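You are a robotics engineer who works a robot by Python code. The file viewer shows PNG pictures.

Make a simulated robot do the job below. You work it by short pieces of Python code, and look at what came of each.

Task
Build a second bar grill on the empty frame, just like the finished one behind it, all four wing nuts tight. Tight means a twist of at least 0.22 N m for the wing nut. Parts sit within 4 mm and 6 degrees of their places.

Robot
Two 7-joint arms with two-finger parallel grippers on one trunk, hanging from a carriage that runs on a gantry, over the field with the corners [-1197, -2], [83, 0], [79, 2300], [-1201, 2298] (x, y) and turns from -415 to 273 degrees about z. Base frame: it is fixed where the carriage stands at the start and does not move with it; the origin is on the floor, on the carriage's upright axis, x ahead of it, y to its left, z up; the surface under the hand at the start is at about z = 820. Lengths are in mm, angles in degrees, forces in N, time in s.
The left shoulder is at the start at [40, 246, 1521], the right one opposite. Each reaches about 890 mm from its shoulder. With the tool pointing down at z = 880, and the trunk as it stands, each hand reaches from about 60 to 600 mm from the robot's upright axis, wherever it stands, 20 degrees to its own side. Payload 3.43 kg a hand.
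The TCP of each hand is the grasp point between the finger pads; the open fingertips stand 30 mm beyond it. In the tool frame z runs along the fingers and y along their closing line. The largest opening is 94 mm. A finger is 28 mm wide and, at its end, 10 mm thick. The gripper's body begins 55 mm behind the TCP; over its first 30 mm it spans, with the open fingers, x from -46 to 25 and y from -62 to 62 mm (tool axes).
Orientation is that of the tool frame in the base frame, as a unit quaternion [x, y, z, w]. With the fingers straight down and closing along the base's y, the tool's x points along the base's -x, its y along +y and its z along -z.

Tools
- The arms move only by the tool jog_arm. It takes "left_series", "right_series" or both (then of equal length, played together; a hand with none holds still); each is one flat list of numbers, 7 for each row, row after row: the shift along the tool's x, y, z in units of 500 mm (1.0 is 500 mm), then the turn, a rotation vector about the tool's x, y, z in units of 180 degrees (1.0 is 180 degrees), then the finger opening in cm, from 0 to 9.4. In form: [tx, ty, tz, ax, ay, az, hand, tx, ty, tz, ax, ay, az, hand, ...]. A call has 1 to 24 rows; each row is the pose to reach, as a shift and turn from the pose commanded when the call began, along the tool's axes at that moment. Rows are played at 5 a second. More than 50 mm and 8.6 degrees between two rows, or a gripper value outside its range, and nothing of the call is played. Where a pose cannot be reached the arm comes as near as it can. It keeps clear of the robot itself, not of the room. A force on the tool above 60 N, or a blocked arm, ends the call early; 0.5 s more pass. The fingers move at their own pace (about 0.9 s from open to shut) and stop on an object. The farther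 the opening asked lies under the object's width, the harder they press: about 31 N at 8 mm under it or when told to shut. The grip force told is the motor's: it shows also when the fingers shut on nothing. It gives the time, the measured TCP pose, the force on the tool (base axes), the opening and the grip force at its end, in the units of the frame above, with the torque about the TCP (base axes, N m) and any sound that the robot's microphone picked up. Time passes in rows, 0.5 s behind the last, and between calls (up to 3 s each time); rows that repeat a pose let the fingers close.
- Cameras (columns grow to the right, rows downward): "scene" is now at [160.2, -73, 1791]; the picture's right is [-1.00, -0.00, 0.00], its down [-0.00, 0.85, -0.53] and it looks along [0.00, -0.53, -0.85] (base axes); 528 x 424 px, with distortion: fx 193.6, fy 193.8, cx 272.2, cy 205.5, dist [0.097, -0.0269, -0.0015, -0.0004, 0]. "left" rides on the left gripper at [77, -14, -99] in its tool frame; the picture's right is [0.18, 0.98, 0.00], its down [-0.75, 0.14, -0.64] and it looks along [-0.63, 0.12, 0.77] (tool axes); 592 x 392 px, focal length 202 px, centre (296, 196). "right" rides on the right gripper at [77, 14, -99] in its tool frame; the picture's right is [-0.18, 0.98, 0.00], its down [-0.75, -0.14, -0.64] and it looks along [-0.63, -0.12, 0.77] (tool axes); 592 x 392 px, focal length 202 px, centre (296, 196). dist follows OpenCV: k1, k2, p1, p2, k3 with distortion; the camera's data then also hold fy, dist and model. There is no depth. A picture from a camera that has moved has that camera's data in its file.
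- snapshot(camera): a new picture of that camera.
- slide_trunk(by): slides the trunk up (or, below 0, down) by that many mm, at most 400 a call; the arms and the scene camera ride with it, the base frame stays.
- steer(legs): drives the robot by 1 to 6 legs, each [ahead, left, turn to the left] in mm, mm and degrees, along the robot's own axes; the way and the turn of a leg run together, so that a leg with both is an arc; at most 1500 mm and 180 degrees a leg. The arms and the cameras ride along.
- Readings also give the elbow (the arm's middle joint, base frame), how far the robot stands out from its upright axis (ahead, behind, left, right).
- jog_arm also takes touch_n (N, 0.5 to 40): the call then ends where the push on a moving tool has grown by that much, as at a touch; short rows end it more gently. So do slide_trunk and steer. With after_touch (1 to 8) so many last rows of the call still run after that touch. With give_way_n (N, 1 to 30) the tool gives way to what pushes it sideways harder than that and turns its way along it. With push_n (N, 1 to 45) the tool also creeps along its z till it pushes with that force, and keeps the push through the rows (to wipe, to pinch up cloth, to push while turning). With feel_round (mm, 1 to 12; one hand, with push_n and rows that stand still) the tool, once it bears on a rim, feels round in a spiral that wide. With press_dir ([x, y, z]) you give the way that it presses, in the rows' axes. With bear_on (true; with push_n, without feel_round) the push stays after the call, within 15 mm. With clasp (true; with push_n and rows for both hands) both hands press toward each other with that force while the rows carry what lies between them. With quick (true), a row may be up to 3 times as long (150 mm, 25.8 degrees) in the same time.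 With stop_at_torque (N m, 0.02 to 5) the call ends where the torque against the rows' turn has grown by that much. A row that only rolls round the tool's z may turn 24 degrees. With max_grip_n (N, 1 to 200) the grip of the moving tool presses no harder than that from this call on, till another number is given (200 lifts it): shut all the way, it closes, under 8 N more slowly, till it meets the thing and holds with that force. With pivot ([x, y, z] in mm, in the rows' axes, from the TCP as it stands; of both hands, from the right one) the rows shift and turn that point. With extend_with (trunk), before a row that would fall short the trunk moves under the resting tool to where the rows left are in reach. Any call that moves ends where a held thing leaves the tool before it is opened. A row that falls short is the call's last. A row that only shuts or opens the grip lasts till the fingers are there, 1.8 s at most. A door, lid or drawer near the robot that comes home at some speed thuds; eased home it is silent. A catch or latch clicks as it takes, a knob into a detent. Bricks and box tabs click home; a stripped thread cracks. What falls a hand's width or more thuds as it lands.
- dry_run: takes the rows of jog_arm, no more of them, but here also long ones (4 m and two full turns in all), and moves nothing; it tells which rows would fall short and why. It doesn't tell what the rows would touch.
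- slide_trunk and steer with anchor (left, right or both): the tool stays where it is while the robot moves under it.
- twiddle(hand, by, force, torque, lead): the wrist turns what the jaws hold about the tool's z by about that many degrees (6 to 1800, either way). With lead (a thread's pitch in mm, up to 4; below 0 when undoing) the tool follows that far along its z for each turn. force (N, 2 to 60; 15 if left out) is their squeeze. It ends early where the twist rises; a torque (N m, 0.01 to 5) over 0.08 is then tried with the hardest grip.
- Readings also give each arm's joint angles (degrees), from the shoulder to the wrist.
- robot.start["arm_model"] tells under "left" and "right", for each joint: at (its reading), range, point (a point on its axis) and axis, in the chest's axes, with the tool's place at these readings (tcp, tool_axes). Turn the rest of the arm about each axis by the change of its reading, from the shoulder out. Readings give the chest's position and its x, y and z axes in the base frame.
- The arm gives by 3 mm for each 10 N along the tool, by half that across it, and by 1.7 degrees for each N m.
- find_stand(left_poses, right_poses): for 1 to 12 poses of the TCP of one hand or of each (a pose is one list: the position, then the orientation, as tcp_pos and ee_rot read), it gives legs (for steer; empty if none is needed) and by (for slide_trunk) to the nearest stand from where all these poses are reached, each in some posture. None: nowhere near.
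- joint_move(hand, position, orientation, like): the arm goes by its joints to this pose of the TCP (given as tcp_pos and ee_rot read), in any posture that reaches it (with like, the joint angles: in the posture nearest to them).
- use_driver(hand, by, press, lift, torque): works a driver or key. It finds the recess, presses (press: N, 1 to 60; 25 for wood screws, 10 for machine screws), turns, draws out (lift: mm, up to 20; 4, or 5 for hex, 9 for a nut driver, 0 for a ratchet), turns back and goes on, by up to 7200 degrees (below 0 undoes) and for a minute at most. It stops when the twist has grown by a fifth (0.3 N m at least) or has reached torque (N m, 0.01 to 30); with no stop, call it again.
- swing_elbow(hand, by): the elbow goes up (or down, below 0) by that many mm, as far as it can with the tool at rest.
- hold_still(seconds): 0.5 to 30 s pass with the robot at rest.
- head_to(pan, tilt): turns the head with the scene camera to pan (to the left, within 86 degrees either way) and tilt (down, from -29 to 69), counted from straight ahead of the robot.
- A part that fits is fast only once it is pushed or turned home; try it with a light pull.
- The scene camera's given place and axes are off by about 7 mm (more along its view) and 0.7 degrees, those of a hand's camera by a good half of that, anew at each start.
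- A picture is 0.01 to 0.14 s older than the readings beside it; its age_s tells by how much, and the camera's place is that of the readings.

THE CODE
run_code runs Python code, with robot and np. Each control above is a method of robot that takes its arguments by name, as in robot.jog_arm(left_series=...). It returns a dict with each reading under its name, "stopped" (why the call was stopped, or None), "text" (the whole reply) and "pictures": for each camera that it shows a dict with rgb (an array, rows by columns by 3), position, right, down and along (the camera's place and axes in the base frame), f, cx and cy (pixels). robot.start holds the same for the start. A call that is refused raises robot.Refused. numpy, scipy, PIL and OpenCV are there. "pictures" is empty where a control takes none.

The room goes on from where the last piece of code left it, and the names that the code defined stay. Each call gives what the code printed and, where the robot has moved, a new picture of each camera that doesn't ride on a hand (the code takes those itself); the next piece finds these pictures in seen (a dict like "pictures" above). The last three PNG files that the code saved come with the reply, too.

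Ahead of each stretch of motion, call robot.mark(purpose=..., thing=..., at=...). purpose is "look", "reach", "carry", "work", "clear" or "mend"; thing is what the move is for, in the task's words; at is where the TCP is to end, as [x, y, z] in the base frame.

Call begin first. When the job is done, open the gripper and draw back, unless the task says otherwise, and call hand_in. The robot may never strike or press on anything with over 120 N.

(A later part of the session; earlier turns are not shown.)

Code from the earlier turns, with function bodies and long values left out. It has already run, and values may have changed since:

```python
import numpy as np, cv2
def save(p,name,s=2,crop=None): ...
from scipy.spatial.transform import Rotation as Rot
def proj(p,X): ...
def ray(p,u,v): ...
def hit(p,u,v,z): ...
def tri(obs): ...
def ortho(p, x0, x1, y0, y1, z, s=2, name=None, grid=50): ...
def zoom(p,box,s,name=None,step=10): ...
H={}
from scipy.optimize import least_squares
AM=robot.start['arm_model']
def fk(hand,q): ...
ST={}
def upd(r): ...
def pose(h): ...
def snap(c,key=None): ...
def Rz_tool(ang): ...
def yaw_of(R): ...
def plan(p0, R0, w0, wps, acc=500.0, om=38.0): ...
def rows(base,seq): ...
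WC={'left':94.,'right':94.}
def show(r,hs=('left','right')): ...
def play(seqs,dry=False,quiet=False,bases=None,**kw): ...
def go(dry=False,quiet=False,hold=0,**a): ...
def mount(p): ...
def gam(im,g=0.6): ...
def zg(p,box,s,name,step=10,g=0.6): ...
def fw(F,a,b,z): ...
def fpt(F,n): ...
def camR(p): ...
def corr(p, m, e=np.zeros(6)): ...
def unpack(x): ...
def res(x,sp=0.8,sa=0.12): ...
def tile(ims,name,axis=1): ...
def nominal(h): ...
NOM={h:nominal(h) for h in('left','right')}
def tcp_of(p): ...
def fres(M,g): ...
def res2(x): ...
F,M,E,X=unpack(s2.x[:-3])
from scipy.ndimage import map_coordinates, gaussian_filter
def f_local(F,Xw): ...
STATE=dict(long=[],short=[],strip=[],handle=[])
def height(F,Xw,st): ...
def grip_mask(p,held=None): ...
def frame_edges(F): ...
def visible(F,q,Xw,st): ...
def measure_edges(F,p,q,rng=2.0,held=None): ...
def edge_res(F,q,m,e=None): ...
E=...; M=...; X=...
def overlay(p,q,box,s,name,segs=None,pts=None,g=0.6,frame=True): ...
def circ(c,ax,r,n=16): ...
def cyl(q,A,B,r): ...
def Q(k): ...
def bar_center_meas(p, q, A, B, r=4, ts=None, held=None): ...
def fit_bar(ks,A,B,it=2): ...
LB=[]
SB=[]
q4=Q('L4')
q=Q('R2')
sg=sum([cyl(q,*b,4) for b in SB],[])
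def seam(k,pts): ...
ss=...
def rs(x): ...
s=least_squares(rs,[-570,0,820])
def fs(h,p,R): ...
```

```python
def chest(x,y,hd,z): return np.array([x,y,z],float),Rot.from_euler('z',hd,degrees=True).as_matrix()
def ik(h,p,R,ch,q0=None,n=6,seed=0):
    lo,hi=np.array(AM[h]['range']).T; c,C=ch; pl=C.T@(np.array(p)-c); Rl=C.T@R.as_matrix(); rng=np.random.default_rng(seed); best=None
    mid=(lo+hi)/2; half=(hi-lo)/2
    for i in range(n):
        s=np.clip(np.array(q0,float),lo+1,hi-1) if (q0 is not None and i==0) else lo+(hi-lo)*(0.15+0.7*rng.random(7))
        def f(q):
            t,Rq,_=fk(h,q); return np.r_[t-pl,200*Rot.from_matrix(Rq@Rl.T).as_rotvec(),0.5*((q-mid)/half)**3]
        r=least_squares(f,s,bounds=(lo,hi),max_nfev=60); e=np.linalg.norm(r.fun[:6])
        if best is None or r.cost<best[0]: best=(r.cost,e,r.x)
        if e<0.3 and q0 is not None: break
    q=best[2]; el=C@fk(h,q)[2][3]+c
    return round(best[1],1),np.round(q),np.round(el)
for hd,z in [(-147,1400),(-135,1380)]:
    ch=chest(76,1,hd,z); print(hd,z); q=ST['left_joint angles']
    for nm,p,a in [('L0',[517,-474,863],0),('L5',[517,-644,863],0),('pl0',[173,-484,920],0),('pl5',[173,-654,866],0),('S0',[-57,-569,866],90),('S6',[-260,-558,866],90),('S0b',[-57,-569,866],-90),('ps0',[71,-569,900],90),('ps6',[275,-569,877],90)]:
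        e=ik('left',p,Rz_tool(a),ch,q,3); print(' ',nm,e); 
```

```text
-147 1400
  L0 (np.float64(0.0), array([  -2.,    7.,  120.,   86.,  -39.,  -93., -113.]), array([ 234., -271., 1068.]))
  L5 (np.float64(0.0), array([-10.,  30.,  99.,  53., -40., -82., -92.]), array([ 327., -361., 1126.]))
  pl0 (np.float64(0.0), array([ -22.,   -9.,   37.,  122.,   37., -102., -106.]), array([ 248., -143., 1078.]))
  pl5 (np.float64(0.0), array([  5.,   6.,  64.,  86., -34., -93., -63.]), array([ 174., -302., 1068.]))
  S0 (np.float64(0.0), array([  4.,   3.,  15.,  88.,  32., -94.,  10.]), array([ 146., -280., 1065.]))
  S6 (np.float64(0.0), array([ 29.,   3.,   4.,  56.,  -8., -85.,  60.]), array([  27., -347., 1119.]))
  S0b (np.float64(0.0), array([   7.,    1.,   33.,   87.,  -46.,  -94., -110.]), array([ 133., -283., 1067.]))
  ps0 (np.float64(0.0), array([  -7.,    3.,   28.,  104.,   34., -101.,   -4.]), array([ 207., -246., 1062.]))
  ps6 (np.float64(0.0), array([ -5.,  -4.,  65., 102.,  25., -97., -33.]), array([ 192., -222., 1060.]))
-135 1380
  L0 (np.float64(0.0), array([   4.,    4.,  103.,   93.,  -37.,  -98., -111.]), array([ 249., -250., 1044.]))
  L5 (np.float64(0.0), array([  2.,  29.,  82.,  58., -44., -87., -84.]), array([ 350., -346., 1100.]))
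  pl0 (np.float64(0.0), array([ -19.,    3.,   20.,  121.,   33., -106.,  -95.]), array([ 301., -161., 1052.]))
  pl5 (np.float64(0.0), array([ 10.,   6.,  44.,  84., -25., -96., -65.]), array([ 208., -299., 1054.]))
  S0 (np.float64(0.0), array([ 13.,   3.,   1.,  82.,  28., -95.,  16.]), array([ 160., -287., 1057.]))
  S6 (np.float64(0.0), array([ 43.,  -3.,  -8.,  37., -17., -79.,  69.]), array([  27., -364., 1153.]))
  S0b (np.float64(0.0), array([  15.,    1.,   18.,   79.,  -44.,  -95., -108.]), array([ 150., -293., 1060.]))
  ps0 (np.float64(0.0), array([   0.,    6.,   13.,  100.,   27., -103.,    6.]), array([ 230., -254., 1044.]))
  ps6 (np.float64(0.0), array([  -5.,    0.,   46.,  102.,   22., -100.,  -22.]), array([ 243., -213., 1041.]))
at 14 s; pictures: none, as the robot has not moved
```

```python
robot.mark(purpose="reach", thing="first long bar", at=[517,-474,863])
r=upd(robot.steer(legs=[[0,0,-57]],anchor='left')); show(r); print(r['robot x, y, heading'],r['chest position'],r['chest axes'])
snap('left','L5')
```

```text
t=22.3 stopped=None
 left: [492.2, -479.7, 986.4] yaw -0.80 zax [-0. -0.] F[-0.2, -0.2, -0.5] T[0.0, 0.01, -0.01] w 23.4 g 0.1 q[0.1, 5.7, 120.3, 88.0, -45.9, -94.1, -107.2] el[220.0, -272.2, 1186.6]
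 right: [-462.7, -184.8, 982.1] yaw 32.05 zax [-0.  0.] F[0.2, -0.7, -0.1] T[-0.01, -0.01, 0.01] w 23.6 g 0.0 q[58.3, 10.5, -78.3, 42.6, -69.0, -24.4, 114.3] el[-352.8, 60.6, 1350.4]
[79.0, 1.3, -147.8] [75.2, 1.0, 1522.0] [[-0.8469, -0.5317, -0.0001], [0.5317, -0.8469, 0.0], [-0.0001, 0.0, 1.0]]
at 22 s; pictures: scene
```

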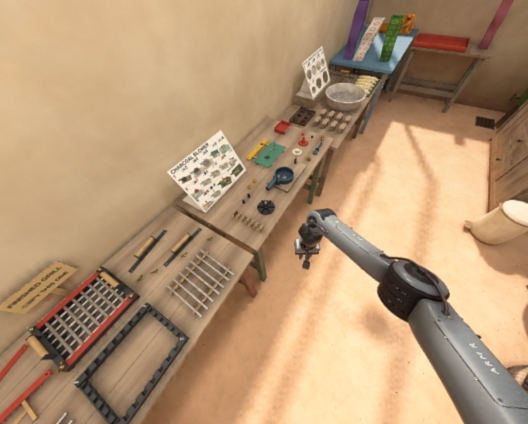

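```python
r=upd(robot.slide_trunk(by=-90)); show(r); print(r['chest position'])
r=upd(robot.head_to(pan=68,tilt=60))
snap('left','L6'); snap('scene','S4')
def pose2(h,p=None):
    # mean of the TCP reading and the pose the camera reports
    p=p or snap(h); t,R=tcp_of(p); t2,R2=np.array(p['tcp']),Rot.from_quat(p['quat'])
    return (t+t2)/2,Rot.concatenate([R,R2]).mean()
def desc(t,R): return f"{np.round(t,2)} yaw {yaw_of(R):.2f} lean {np.round(np.degrees(R.apply([0,0,1])[:2]),2)}"
print(desc(*tcp_of(H['L6'])),desc(*pose('left')))
for k in('L5','L6'):
    q=Q(k)
    for j in range(6):
        A=np.array([378.3+0.25*j,-475.4-34*j,839.2]);B=A+[278,2.1,0]; m=bar_center_meas(H[k],q,A,B)
        if len(m)>2:
            pts=np.array([hit(q,u,v,839.2) for _,u,v,_ in m]); c=np.polyfit(pts[:,0]-517.5,pts[:,1],1); print(k,j,len(m),round(c[1],2),round(np.degrees(c[0]),2),np.median(m[:,3]).round(1))
q=Q('L6'); overlay(H['L6'],q,(100,0,592,300),2.6,'a.png',sum([cyl(q,np.array([378.3+0.25*j,-475.4-34*j,839.2]),np.array([586.3,-475.4-34*j+1.57,839.2]),4) for j in range(6)],[]),frame=False,g=1);
```

```text
t=24.0 stopped=None
 left: [491.1, -481.6, 896.9] yaw -0.80 zax [-0. -0.] F[0.6, 0.0, -0.1] T[0.02, -0.01, -0.01] w 23.4 g 0.2 q[0.1, 5.6, 120.2, 88.1, -45.6, -94.0, -107.5] el[217.6, -271.1, 1097.0]
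 right: [-463.0, -185.3, 893.0] yaw 32.05 zax [-0.  0.] F[0.1, -0.2, -0.3] T[0.0, -0.01, -0.02] w 23.6 g 0.1 q[58.5, 10.5, -78.5, 42.6, -69.0, -24.2, 114.4] el[-353.7, 58.6, 1260.3]
[76.2, 1.2, 1431.1]
[ 491.36 -480.58  896.39] yaw -0.83 lean [ 0.09 -0.06] [ 491.1 -481.3  896.4] yaw -0.92 lean [-0.   -0.11]
L5 0 12 -473.07 0.54 5.6
L5 1 13 -506.54 0.53 6.2
L5 2 13 -540.85 0.39 7.4
L5 3 16 -574.28 0.42 5.9
L5 4 20 -607.62 0.6 7.4
L5 5 21 -641.55 0.45 7.0
L6 0 8 -474.86 0.7 5.6
L6 1 8 -508.33 0.62 6.4
L6 2 10 -542.79 0.45 8.5
L6 3 15 -577.46 0.41 5.9
L6 4 18 -611.01 0.54 7.3
L6 5 19 -645.7 0.46 6.6
at 26 s; pictures: scene, a.png
```

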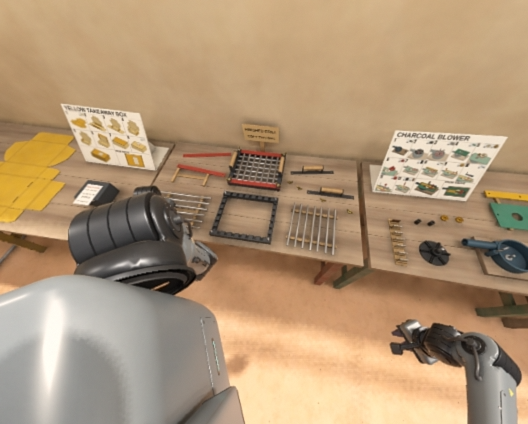

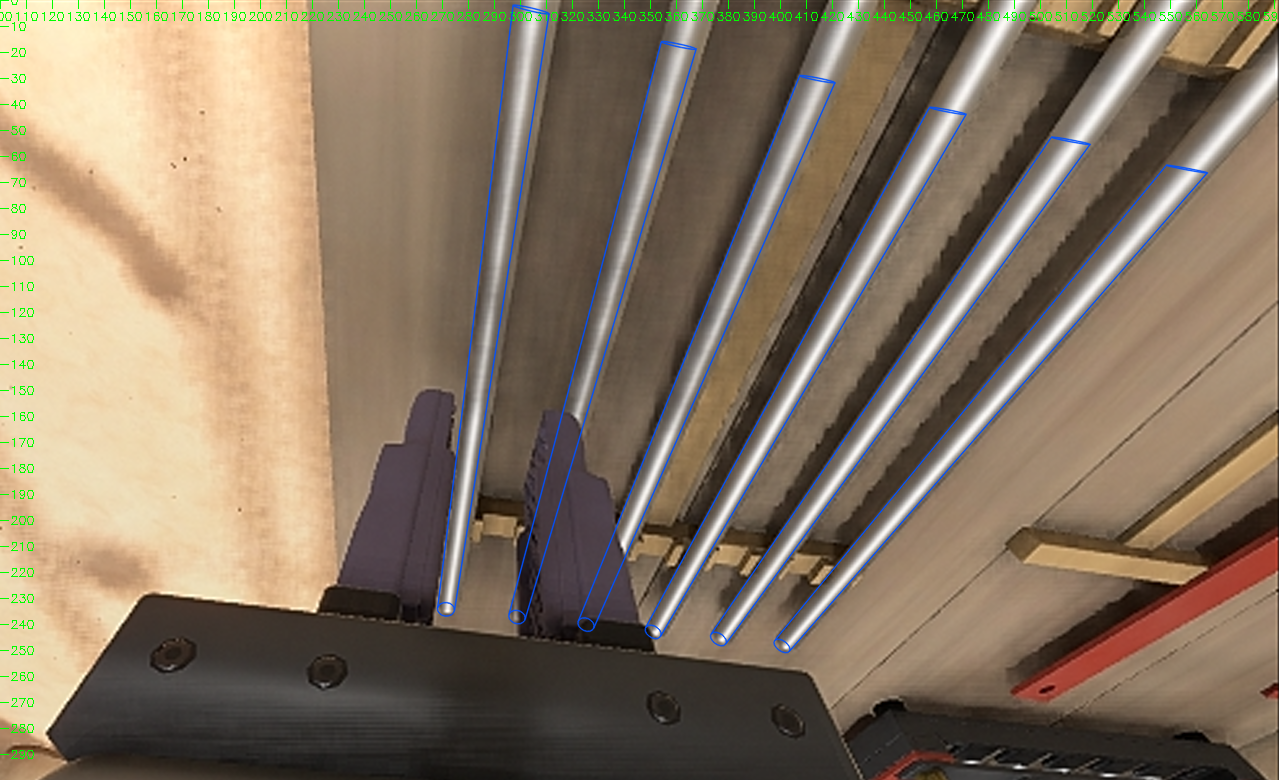

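```python
def pnp(p,it=3,held=None,verbose=True,sp=1.2,sa=0.15):
    h=p['cam']; e=np.zeros(6); bias={'left':(-0.28,0.39),'right':(-0.06,0.02)}[h]
    for i in range(it):
        m=measure_edges(F,p,corr(p,M[h],e),[3.5,2.0,1.5,1.5][i],held)
        if len(m)<4: break
        f=lambda e_: np.r_[(edge_res(F,corr(p,M[h],e_),m)-np.where(m[:,6]>0,*bias))/0.35,e_[:3]/sp,e_[3:]/sa]
        s=least_squares(f,e,loss='soft_l1'); e=s.x
    p['e']=e
    if verbose and len(m)>=4: print('  pnp',len(m),'edges, mad %.2f px'%np.median(np.abs(s.fun[:-6]*0.35)),'e',e,'sd',np.sqrt(np.diag(np.linalg.inv(s.jac.T@s.jac)))[[0,1,2,5]])
    q=dict(p); q['position']=p['position']+e[:3]; Re=Rot.from_rotvec(np.radians(e[3:]))
    for k in('right','down','along'): q[k]=Re.apply(p[k])
    return tcp_of(q)
def mv(wps,base=None,h='left',hold=0,**kw):
    base=base or pose2(h); s=plan(*base,WC[h],wps); s+=[s[-1]]*hold
    return play({h:s},bases={h:base},**kw)
def seq(wps,base,h='left',w0=None): return plan(*base,WC[h] if w0 is None else w0,wps)
def grip_rows(s,w,n=1): return [(s[-1][0],s[-1][1],w)]*n
def cp(d): return {k:list(v) for k,v in d.items()}
LC=[np.array([517.3+0.25*j,y,839.5]) for j,y in enumerate([-474.4,-508.0,-542.3,-576.3,-610.0,-644.4])]
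b=pose2('left'); g=LC[0]+[0,0,24]
s=seq([dict(p=g+[0,0,22],R=Rz_tool(0.5),v=120,b=12),dict(p=g,v=60)],b); s+=grip_rows(s,0)
r=play({'left':s},bases={'left':b})
p=snap('left','G0'); print(desc(*tcp_of(p)),'|',desc(*pose('left')),'target',g)
save(p,'a.png')
```

```text
t=27.8 stopped=None
 left: [517.7, -474.0, 862.5] yaw 0.46 zax [-0.  0.] F[-0.4, -0.4, -0.3] T[-0.02, 0.03, -0.02] w 8.9 g 30.9 q[-6.4, 6.7, 117.5, 78.3, -42.6, -86.2, -106.4] el[249.5, -259.0, 1100.3]
  >> left joints allow a turn about the tool's z of: [150.0, -360.0]
[ 515.95 -473.42  860.38] yaw 0.29 lean [-0.01  0.16] | [ 517.7 -474.   862.5] yaw 0.46 lean [-0.    0.11] target [ 517.3 -474.4  863.5]
at 28 s; pictures: scene, a.png
```

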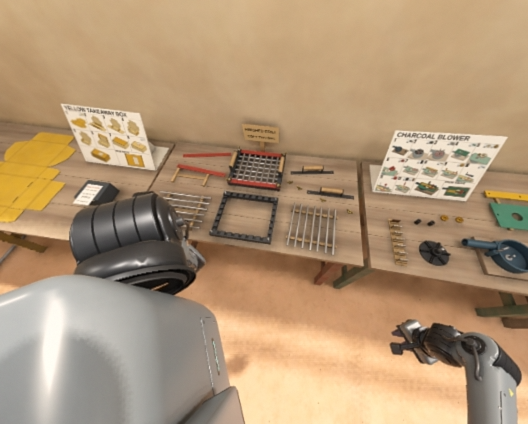

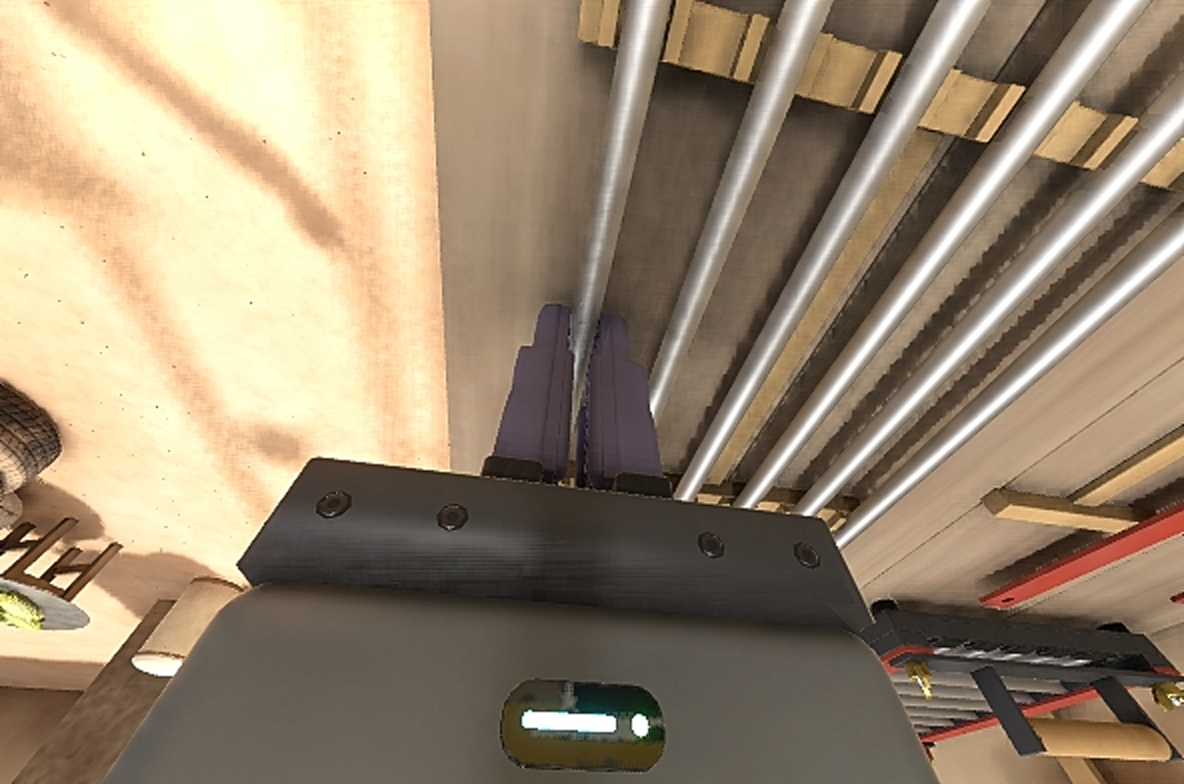

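```python
ims=[]
for k in['L2','L3','L4','L6','G0']:
    ims.append(ortho(Q(k),585,625,-665,-455,835,5,None,10))
tile(ims,'a.png')
ims=[]
for k in['L2','L3','L4','L6','G0']:
    ims.append(ortho(Q(k),410,450,-665,-455,835,5,None,10))
tile(ims,'b.png')
ortho(Q('G0'),520,600,-560,-455,839.5,9,'c.png',10);
```

```text
at 28 s; pictures: a.png, b.png, c.png
```

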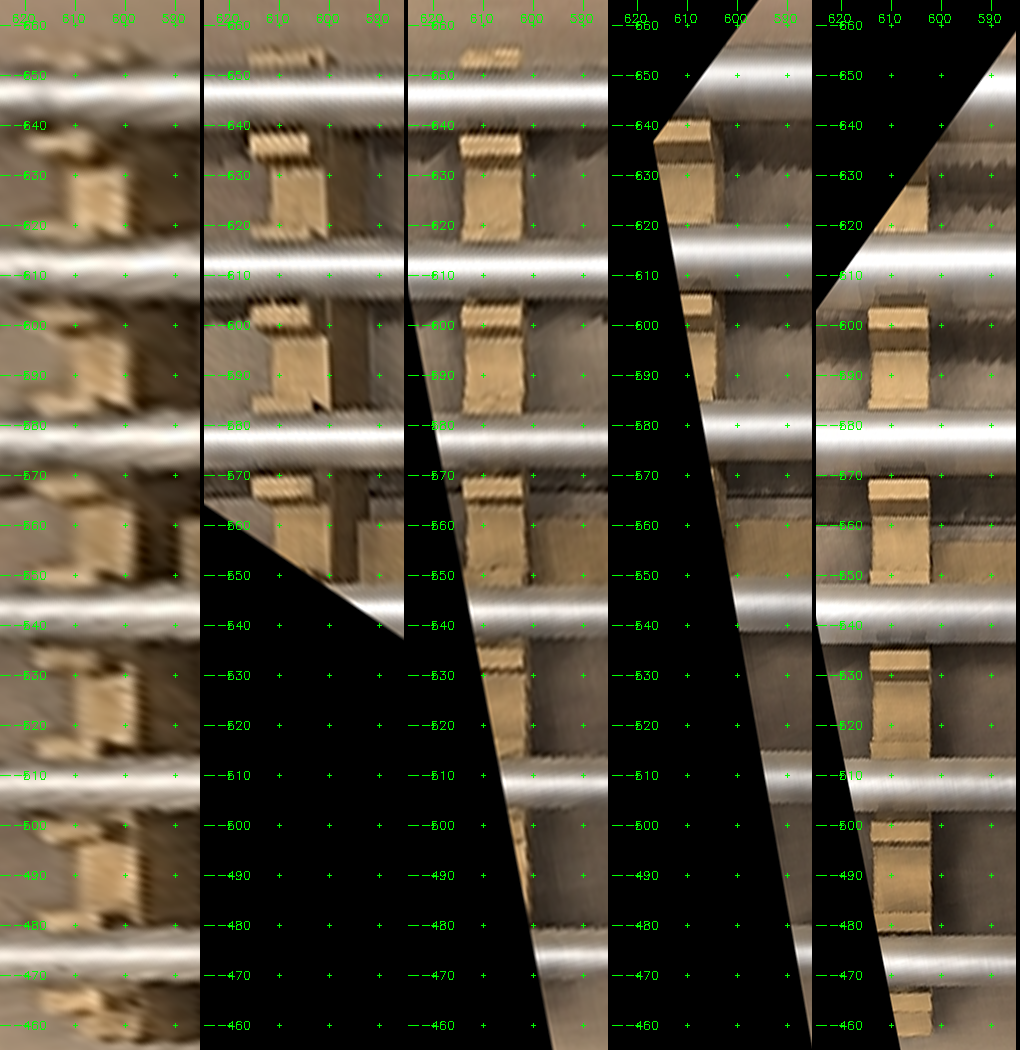

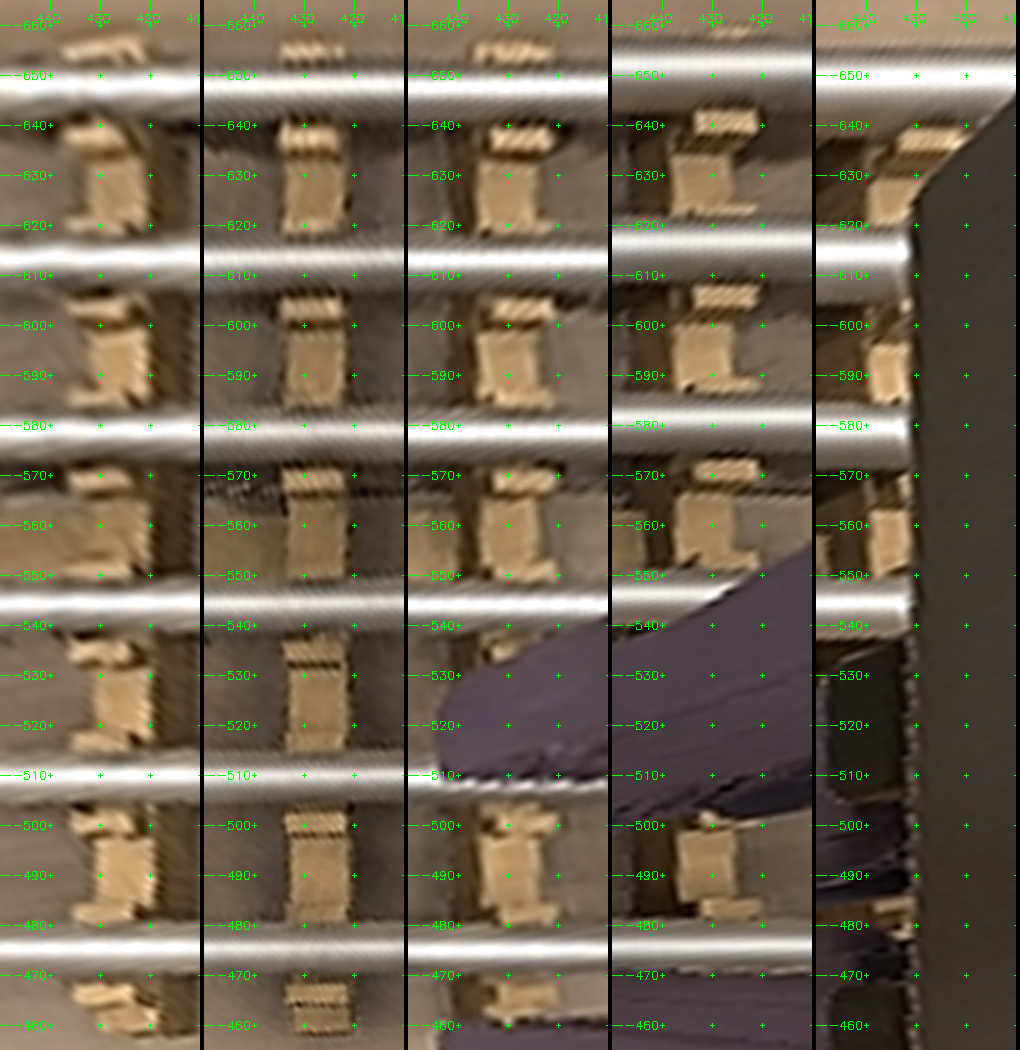

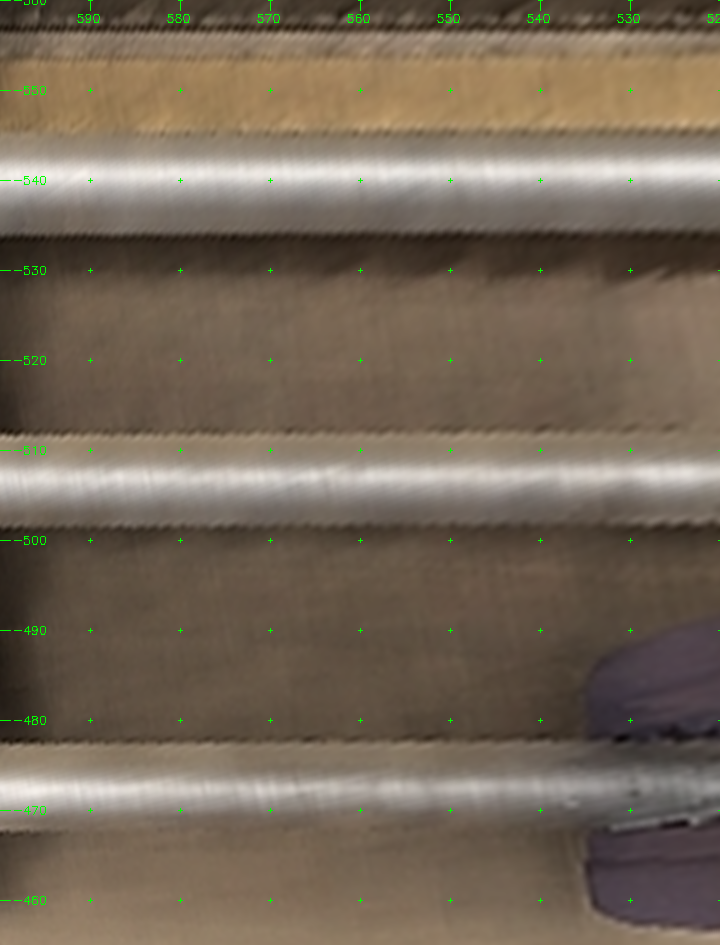

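```python
F.update(dL=11.,dU=9.5)
HELD_BAR=[((-140,140),(-7,7),(14,33))]
def long_target(j,zc,off):
    c=fw(F,0,(2.5-j)*34.,zc); R=Rz_tool(F['yaw']); return c-R.apply(off),R
off=np.array([1.65,0,21.7])
CMD=[np.array([515.4,-474.0,861.2]),Rz_tool(0.35)]
t,R=long_target(0,857,off)
robot.mark(purpose="carry", thing="long bar 1", at=list(map(float,long_target(0,840,off)[0])))
r=mv([dict(p=[CMD[0][0],CMD[0][1],918],v=120,b=25),dict(p=[t[0],t[1],918],R=R,v=220,b=22),dict(p=t,v=90)],base=tuple(CMD))
p=snap('left','P0'); p['held']=HELD_BAR
print('cam',desc(*tcp_of(p)),'| read',desc(*pose('left'))); tv=pnp(p); print('vis',desc(*tv),'target',t)
overlay(p,corr(p,M['left'],p['e']),(150,0,592,300),3,'a.png');
```

```text
t=32.5 stopped=None
 left: [174.2, -484.5, 884.1] yaw 0.34 zax [-0.    0.01] F[0.7, 4.6, 13.3] T[0.31, -0.02, 0.07] w 8.9 g 31.2 q[-43.1, 43.7, 18.8, 108.0, -67.5, -40.2, 42.6] el[424.4, -359.1, 1240.1]
  >> left joints allow a turn about the tool's z of: [230.0, -140.0]
cam [ 173.2  -484.38  884.16] yaw 0.46 lean [-0.01  0.6 ] | read [ 174.2 -484.5  884.1] yaw 0.34 lean [-0.    0.46]
  pnp 35 edges, mad 0.12 px e [-0.56  0.59  0.43  0.24  0.01 -0.1 ] sd [0.24 0.44 0.53 0.05]
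vis [ 172.6  -483.23  884.55] yaw 0.35 lean [-0.02  0.84] target [ 170.92 -483.84  878.7 ]
at 33 s; pictures: scene, a.png
```

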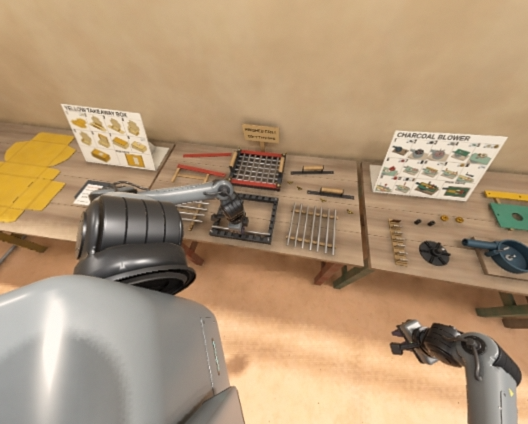

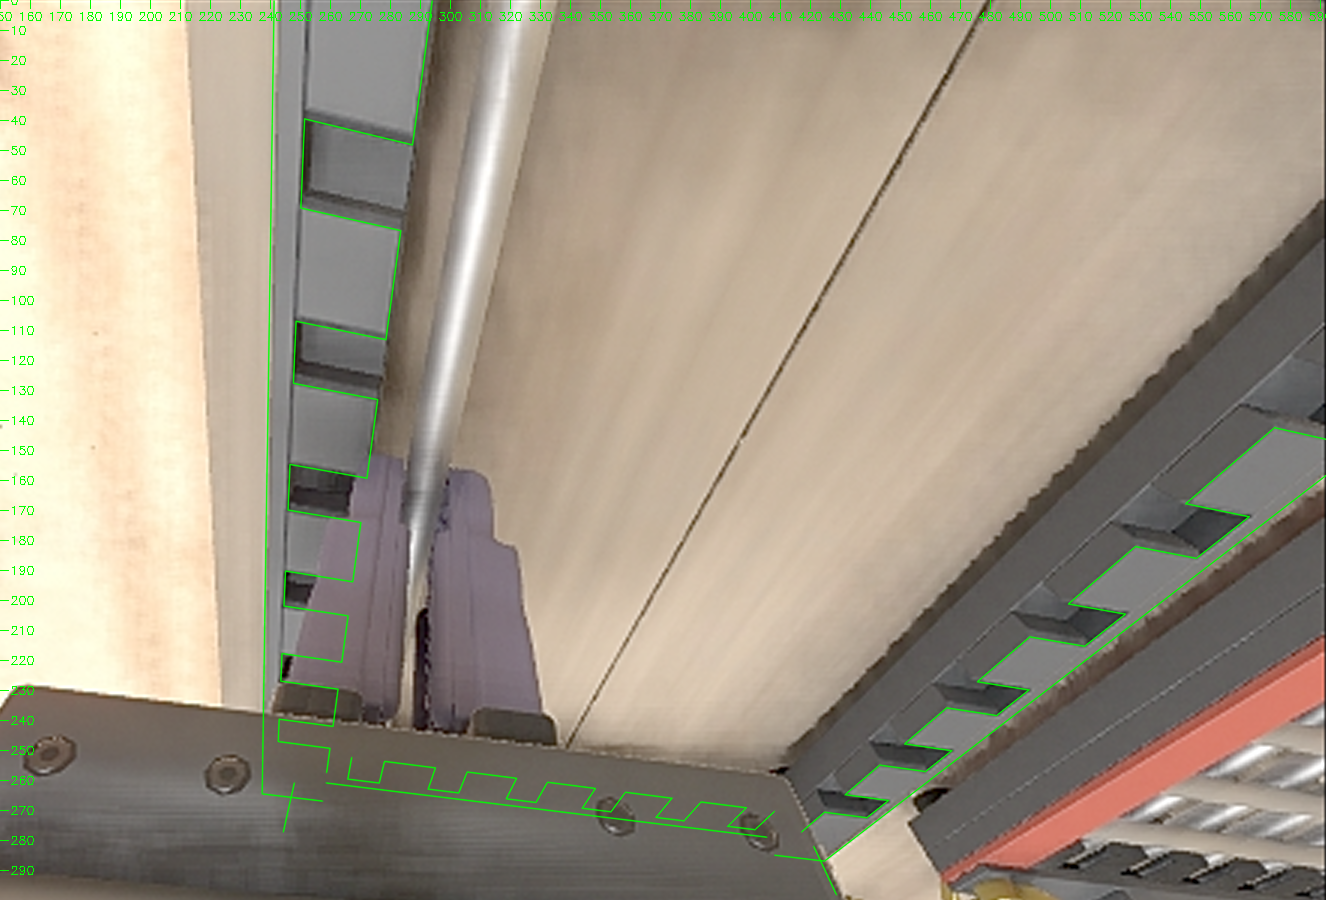

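```python
CMD=[t,R]
t2,R2=long_target(2,853,off)
robot.mark(purpose="carry", thing="long bar 1, to the third notch", at=list(map(float,long_target(2,840,off)[0])))
r=mv([dict(p=t+[0,-3,12],v=60,b=8),dict(p=t2+[0,0,14],v=120,b=12),dict(p=t2,v=60)],base=tuple(CMD)); CMD=[t2,R2]
p=snap('left','P1'); p['held']=HELD_BAR
print('cam',desc(*tcp_of(p)),'| read',desc(*pose('left'))); tv=pnp(p); print('vis',desc(*tv),'target',t2)
def inhand(p,zt,r=5.,xs=None):
    # the held bar's silhouette in the tool frame: centre line's y at the assumed depth
    h=p['cam']; q=corr(NOM[h],M[h]); q['rgb']=p['rgb']; return q
q=inhand(p,21.7); ortho(q,-20,95,-25,25,21.7,10,'b.png',10)
overlay(p,corr(p,M['left'],p['e']),(100,0,592,300),2.6,'a.png');
```

```text
t=34.1 stopped=None
 left: [172.7, -553.1, 877.0] yaw 0.34 zax [-0.  0.] F[-0.3, 0.0, -1.3] T[0.01, -0.03, 0.06] w 8.9 g 31.7 q[-35.4, 48.2, 17.5, 96.1, -67.8, -35.3, 37.7] el[394.9, -395.5, 1233.7]
  >> left joints allow a turn about the tool's z of: [230.0, -150.0]
cam [ 171.36 -551.28  876.3 ] yaw 0.43 lean [-0.03  0.17] | read [ 172.7 -553.1  877. ] yaw 0.34 lean [-0.    0.23]
  pnp 50 edges, mad 0.32 px e [ 0.37 -1.   -0.03  0.05 -0.05  0.03] sd [0.21 0.34 0.17 0.04]
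vis [ 171.81 -552.22  876.2 ] yaw 0.45 lean [0.02 0.22] target [ 171.06 -551.84  874.7 ]
at 34 s; pictures: scene, b.png, a.png
```

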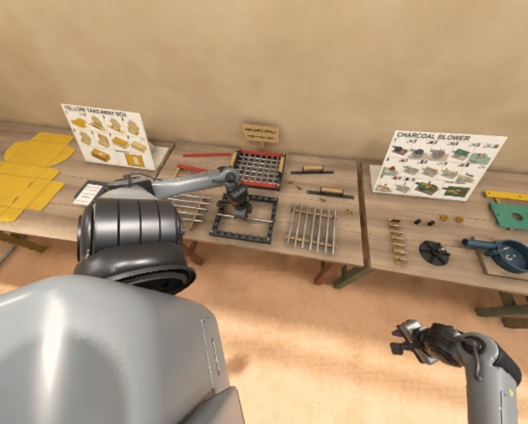

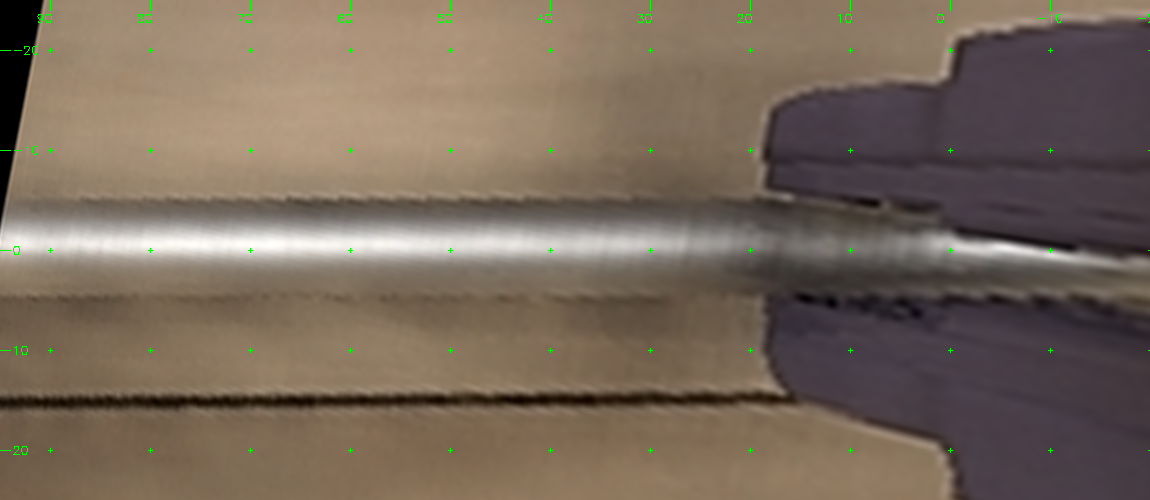

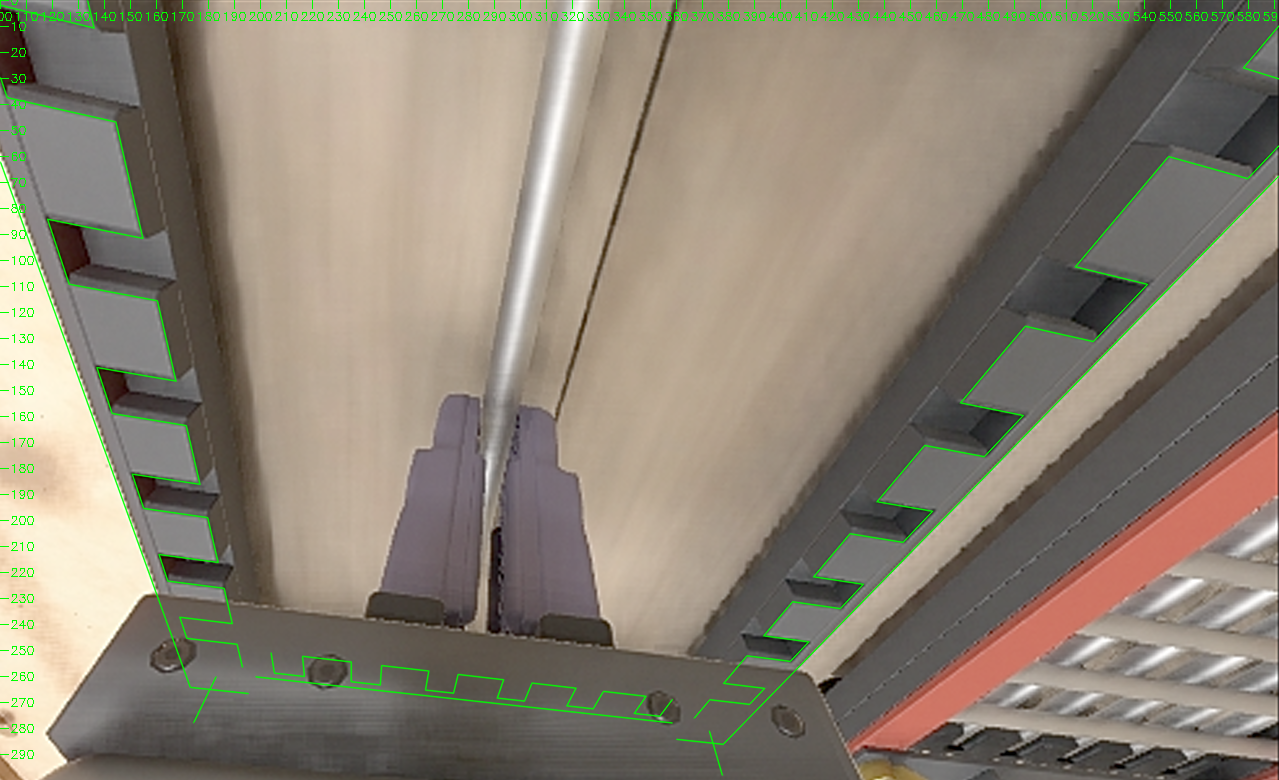

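```python
t3,R3=long_target(2,837.5,off)
s=seq([dict(p=[t3[0],t3[1],tv[0][2]-4],R=R3,v=25),dict(p=t3+[0,0,7],v=22),dict(p=t3,v=10)],tv)
r=play({'left':s},bases={'left':tv},touch_n=3)
p=snap('left','P2'); p['held']=HELD_BAR
print('cam',desc(*tcp_of(p)),'| read',desc(*pose('left'))); tv=pnp(p); print('vis',desc(*tv),'target',t3)
sc=snap('scene'); zoom(sc,(190,170,310,260),9,'a.png');
```

```text
t=35.6 stopped=stopped in row 5 (left hand): the force on the tool changed by as much as was asked; the commanded pose now lies on the row's line, as far along as the tool got
 left: [172.9, -552.9, 862.6] yaw 0.00 zax [0. 0.] F[-0.2, -0.7, -2.1] T[-0.01, 0.01, 0.02] w 8.9 g 31.0 q[-34.4, 47.7, 15.7, 94.1, -65.5, -35.5, 35.2] el[392.5, -392.7, 1231.4]
  >> left joints allow a turn about the tool's z of: [230.0, -160.0] | stopped in row 5 (left hand): the force on the tool changed by as much as was asked; the commanded pose now lies on the row's line, as far along as the tool got
cam [ 172.78 -551.26  864.  ] yaw -0.03 lean [-0.01  0.06] | read [ 172.9 -552.9  862.6] yaw 0.00 lean [0.   0.11]
  pnp 44 edges, mad 0.31 px e [-0.54 -0.76 -0.35  0.12  0.12 -0.01] sd [0.19 0.36 0.14 0.04]
vis [ 172.03 -551.79  863.78] yaw -0.04 lean [-0.13  0.18] target [ 171.06 -551.84  859.2 ]
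at 36 s; pictures: scene, a.png
```

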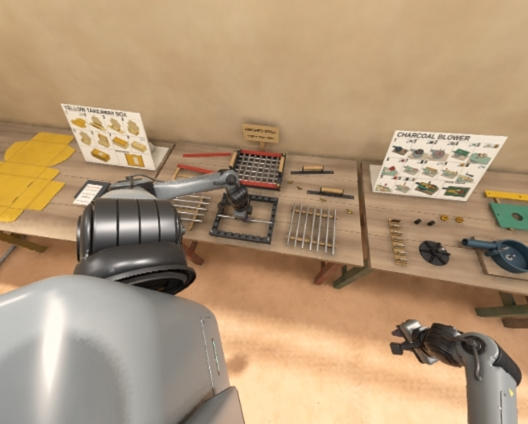

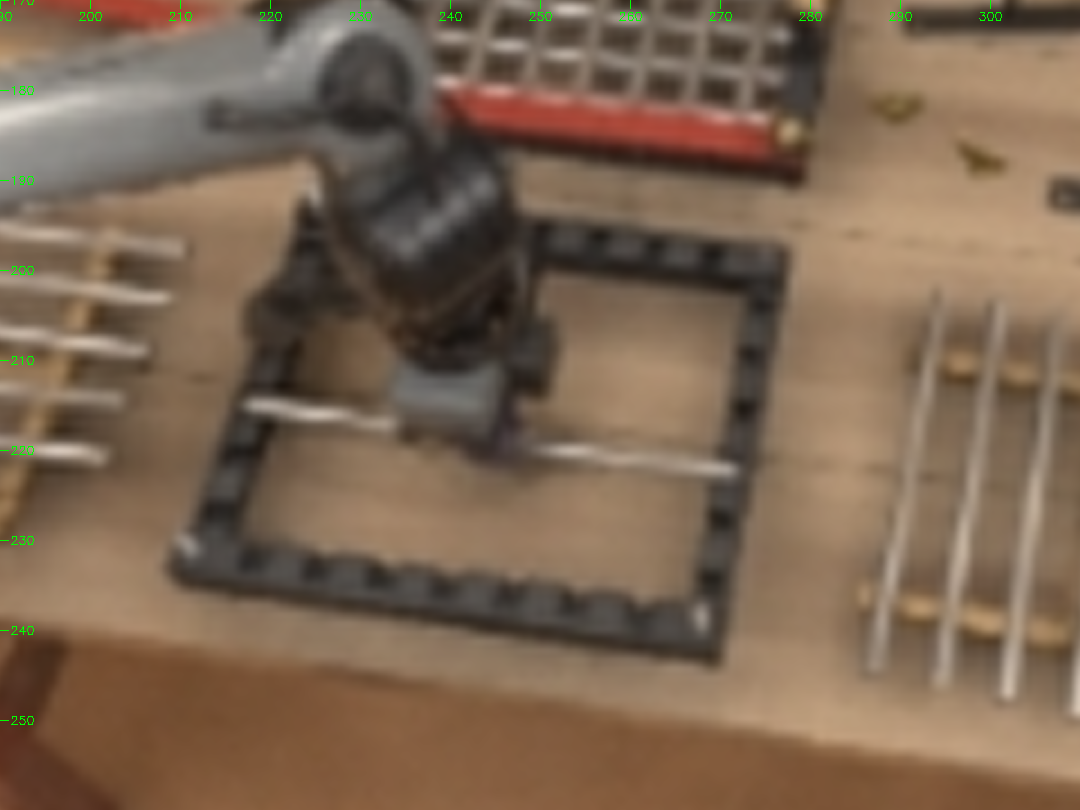

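```python
robot.mark(purpose="reach", thing="long bar 2", at=list(map(float,LC[1]+[0,0,26])))
b=tv; tg=LC[1]+[0,0,52]
s=[(b[0],b[1],20)]+seq([dict(p=[b[0][0],b[0][1],925],w=22,v=150,b=30),dict(p=[tg[0],tg[1],925],R=Rz_tool(0.45),w=24,v=220,b=30),dict(p=tg,v=100)],b,w0=20)
r=play({'left':s},bases={'left':b}); STATE['long'].append(2)
p=snap('left','V1'); print('cam',desc(*tcp_of(p)),'| read',desc(*pose('left')),'target',tg)
sc=snap('scene'); zoom(sc,(190,170,310,260),9,'a.png'); save(p,'b.png')
zg(H['G0'],(280,0,500,100),6,'c.png',g=0.8)
```

```text
t=39.5 stopped=None
 left: [517.5, -505.9, 891.7] yaw 0.34 zax [-0.   -0.01] F[-0.3, -0.3, -0.6] T[0.02, 0.0, 0.0] w 24.0 g 0.0 q[-59.0, 25.8, 60.0, 73.8, -67.2, -22.1, -19.4] el[467.4, -244.8, 1270.2]
  >> left joints allow a turn about the tool's z of: [160.0, -210.0]
cam [ 517.08 -507.17  891.94] yaw 0.22 lean [-0.28 -0.27] | read [ 517.5 -505.9  891.7] yaw 0.34 lean [-0.23 -0.34] target [ 517.55 -508.    891.5 ]
at 39 s; pictures: scene, a.png, b.png, c.png
```

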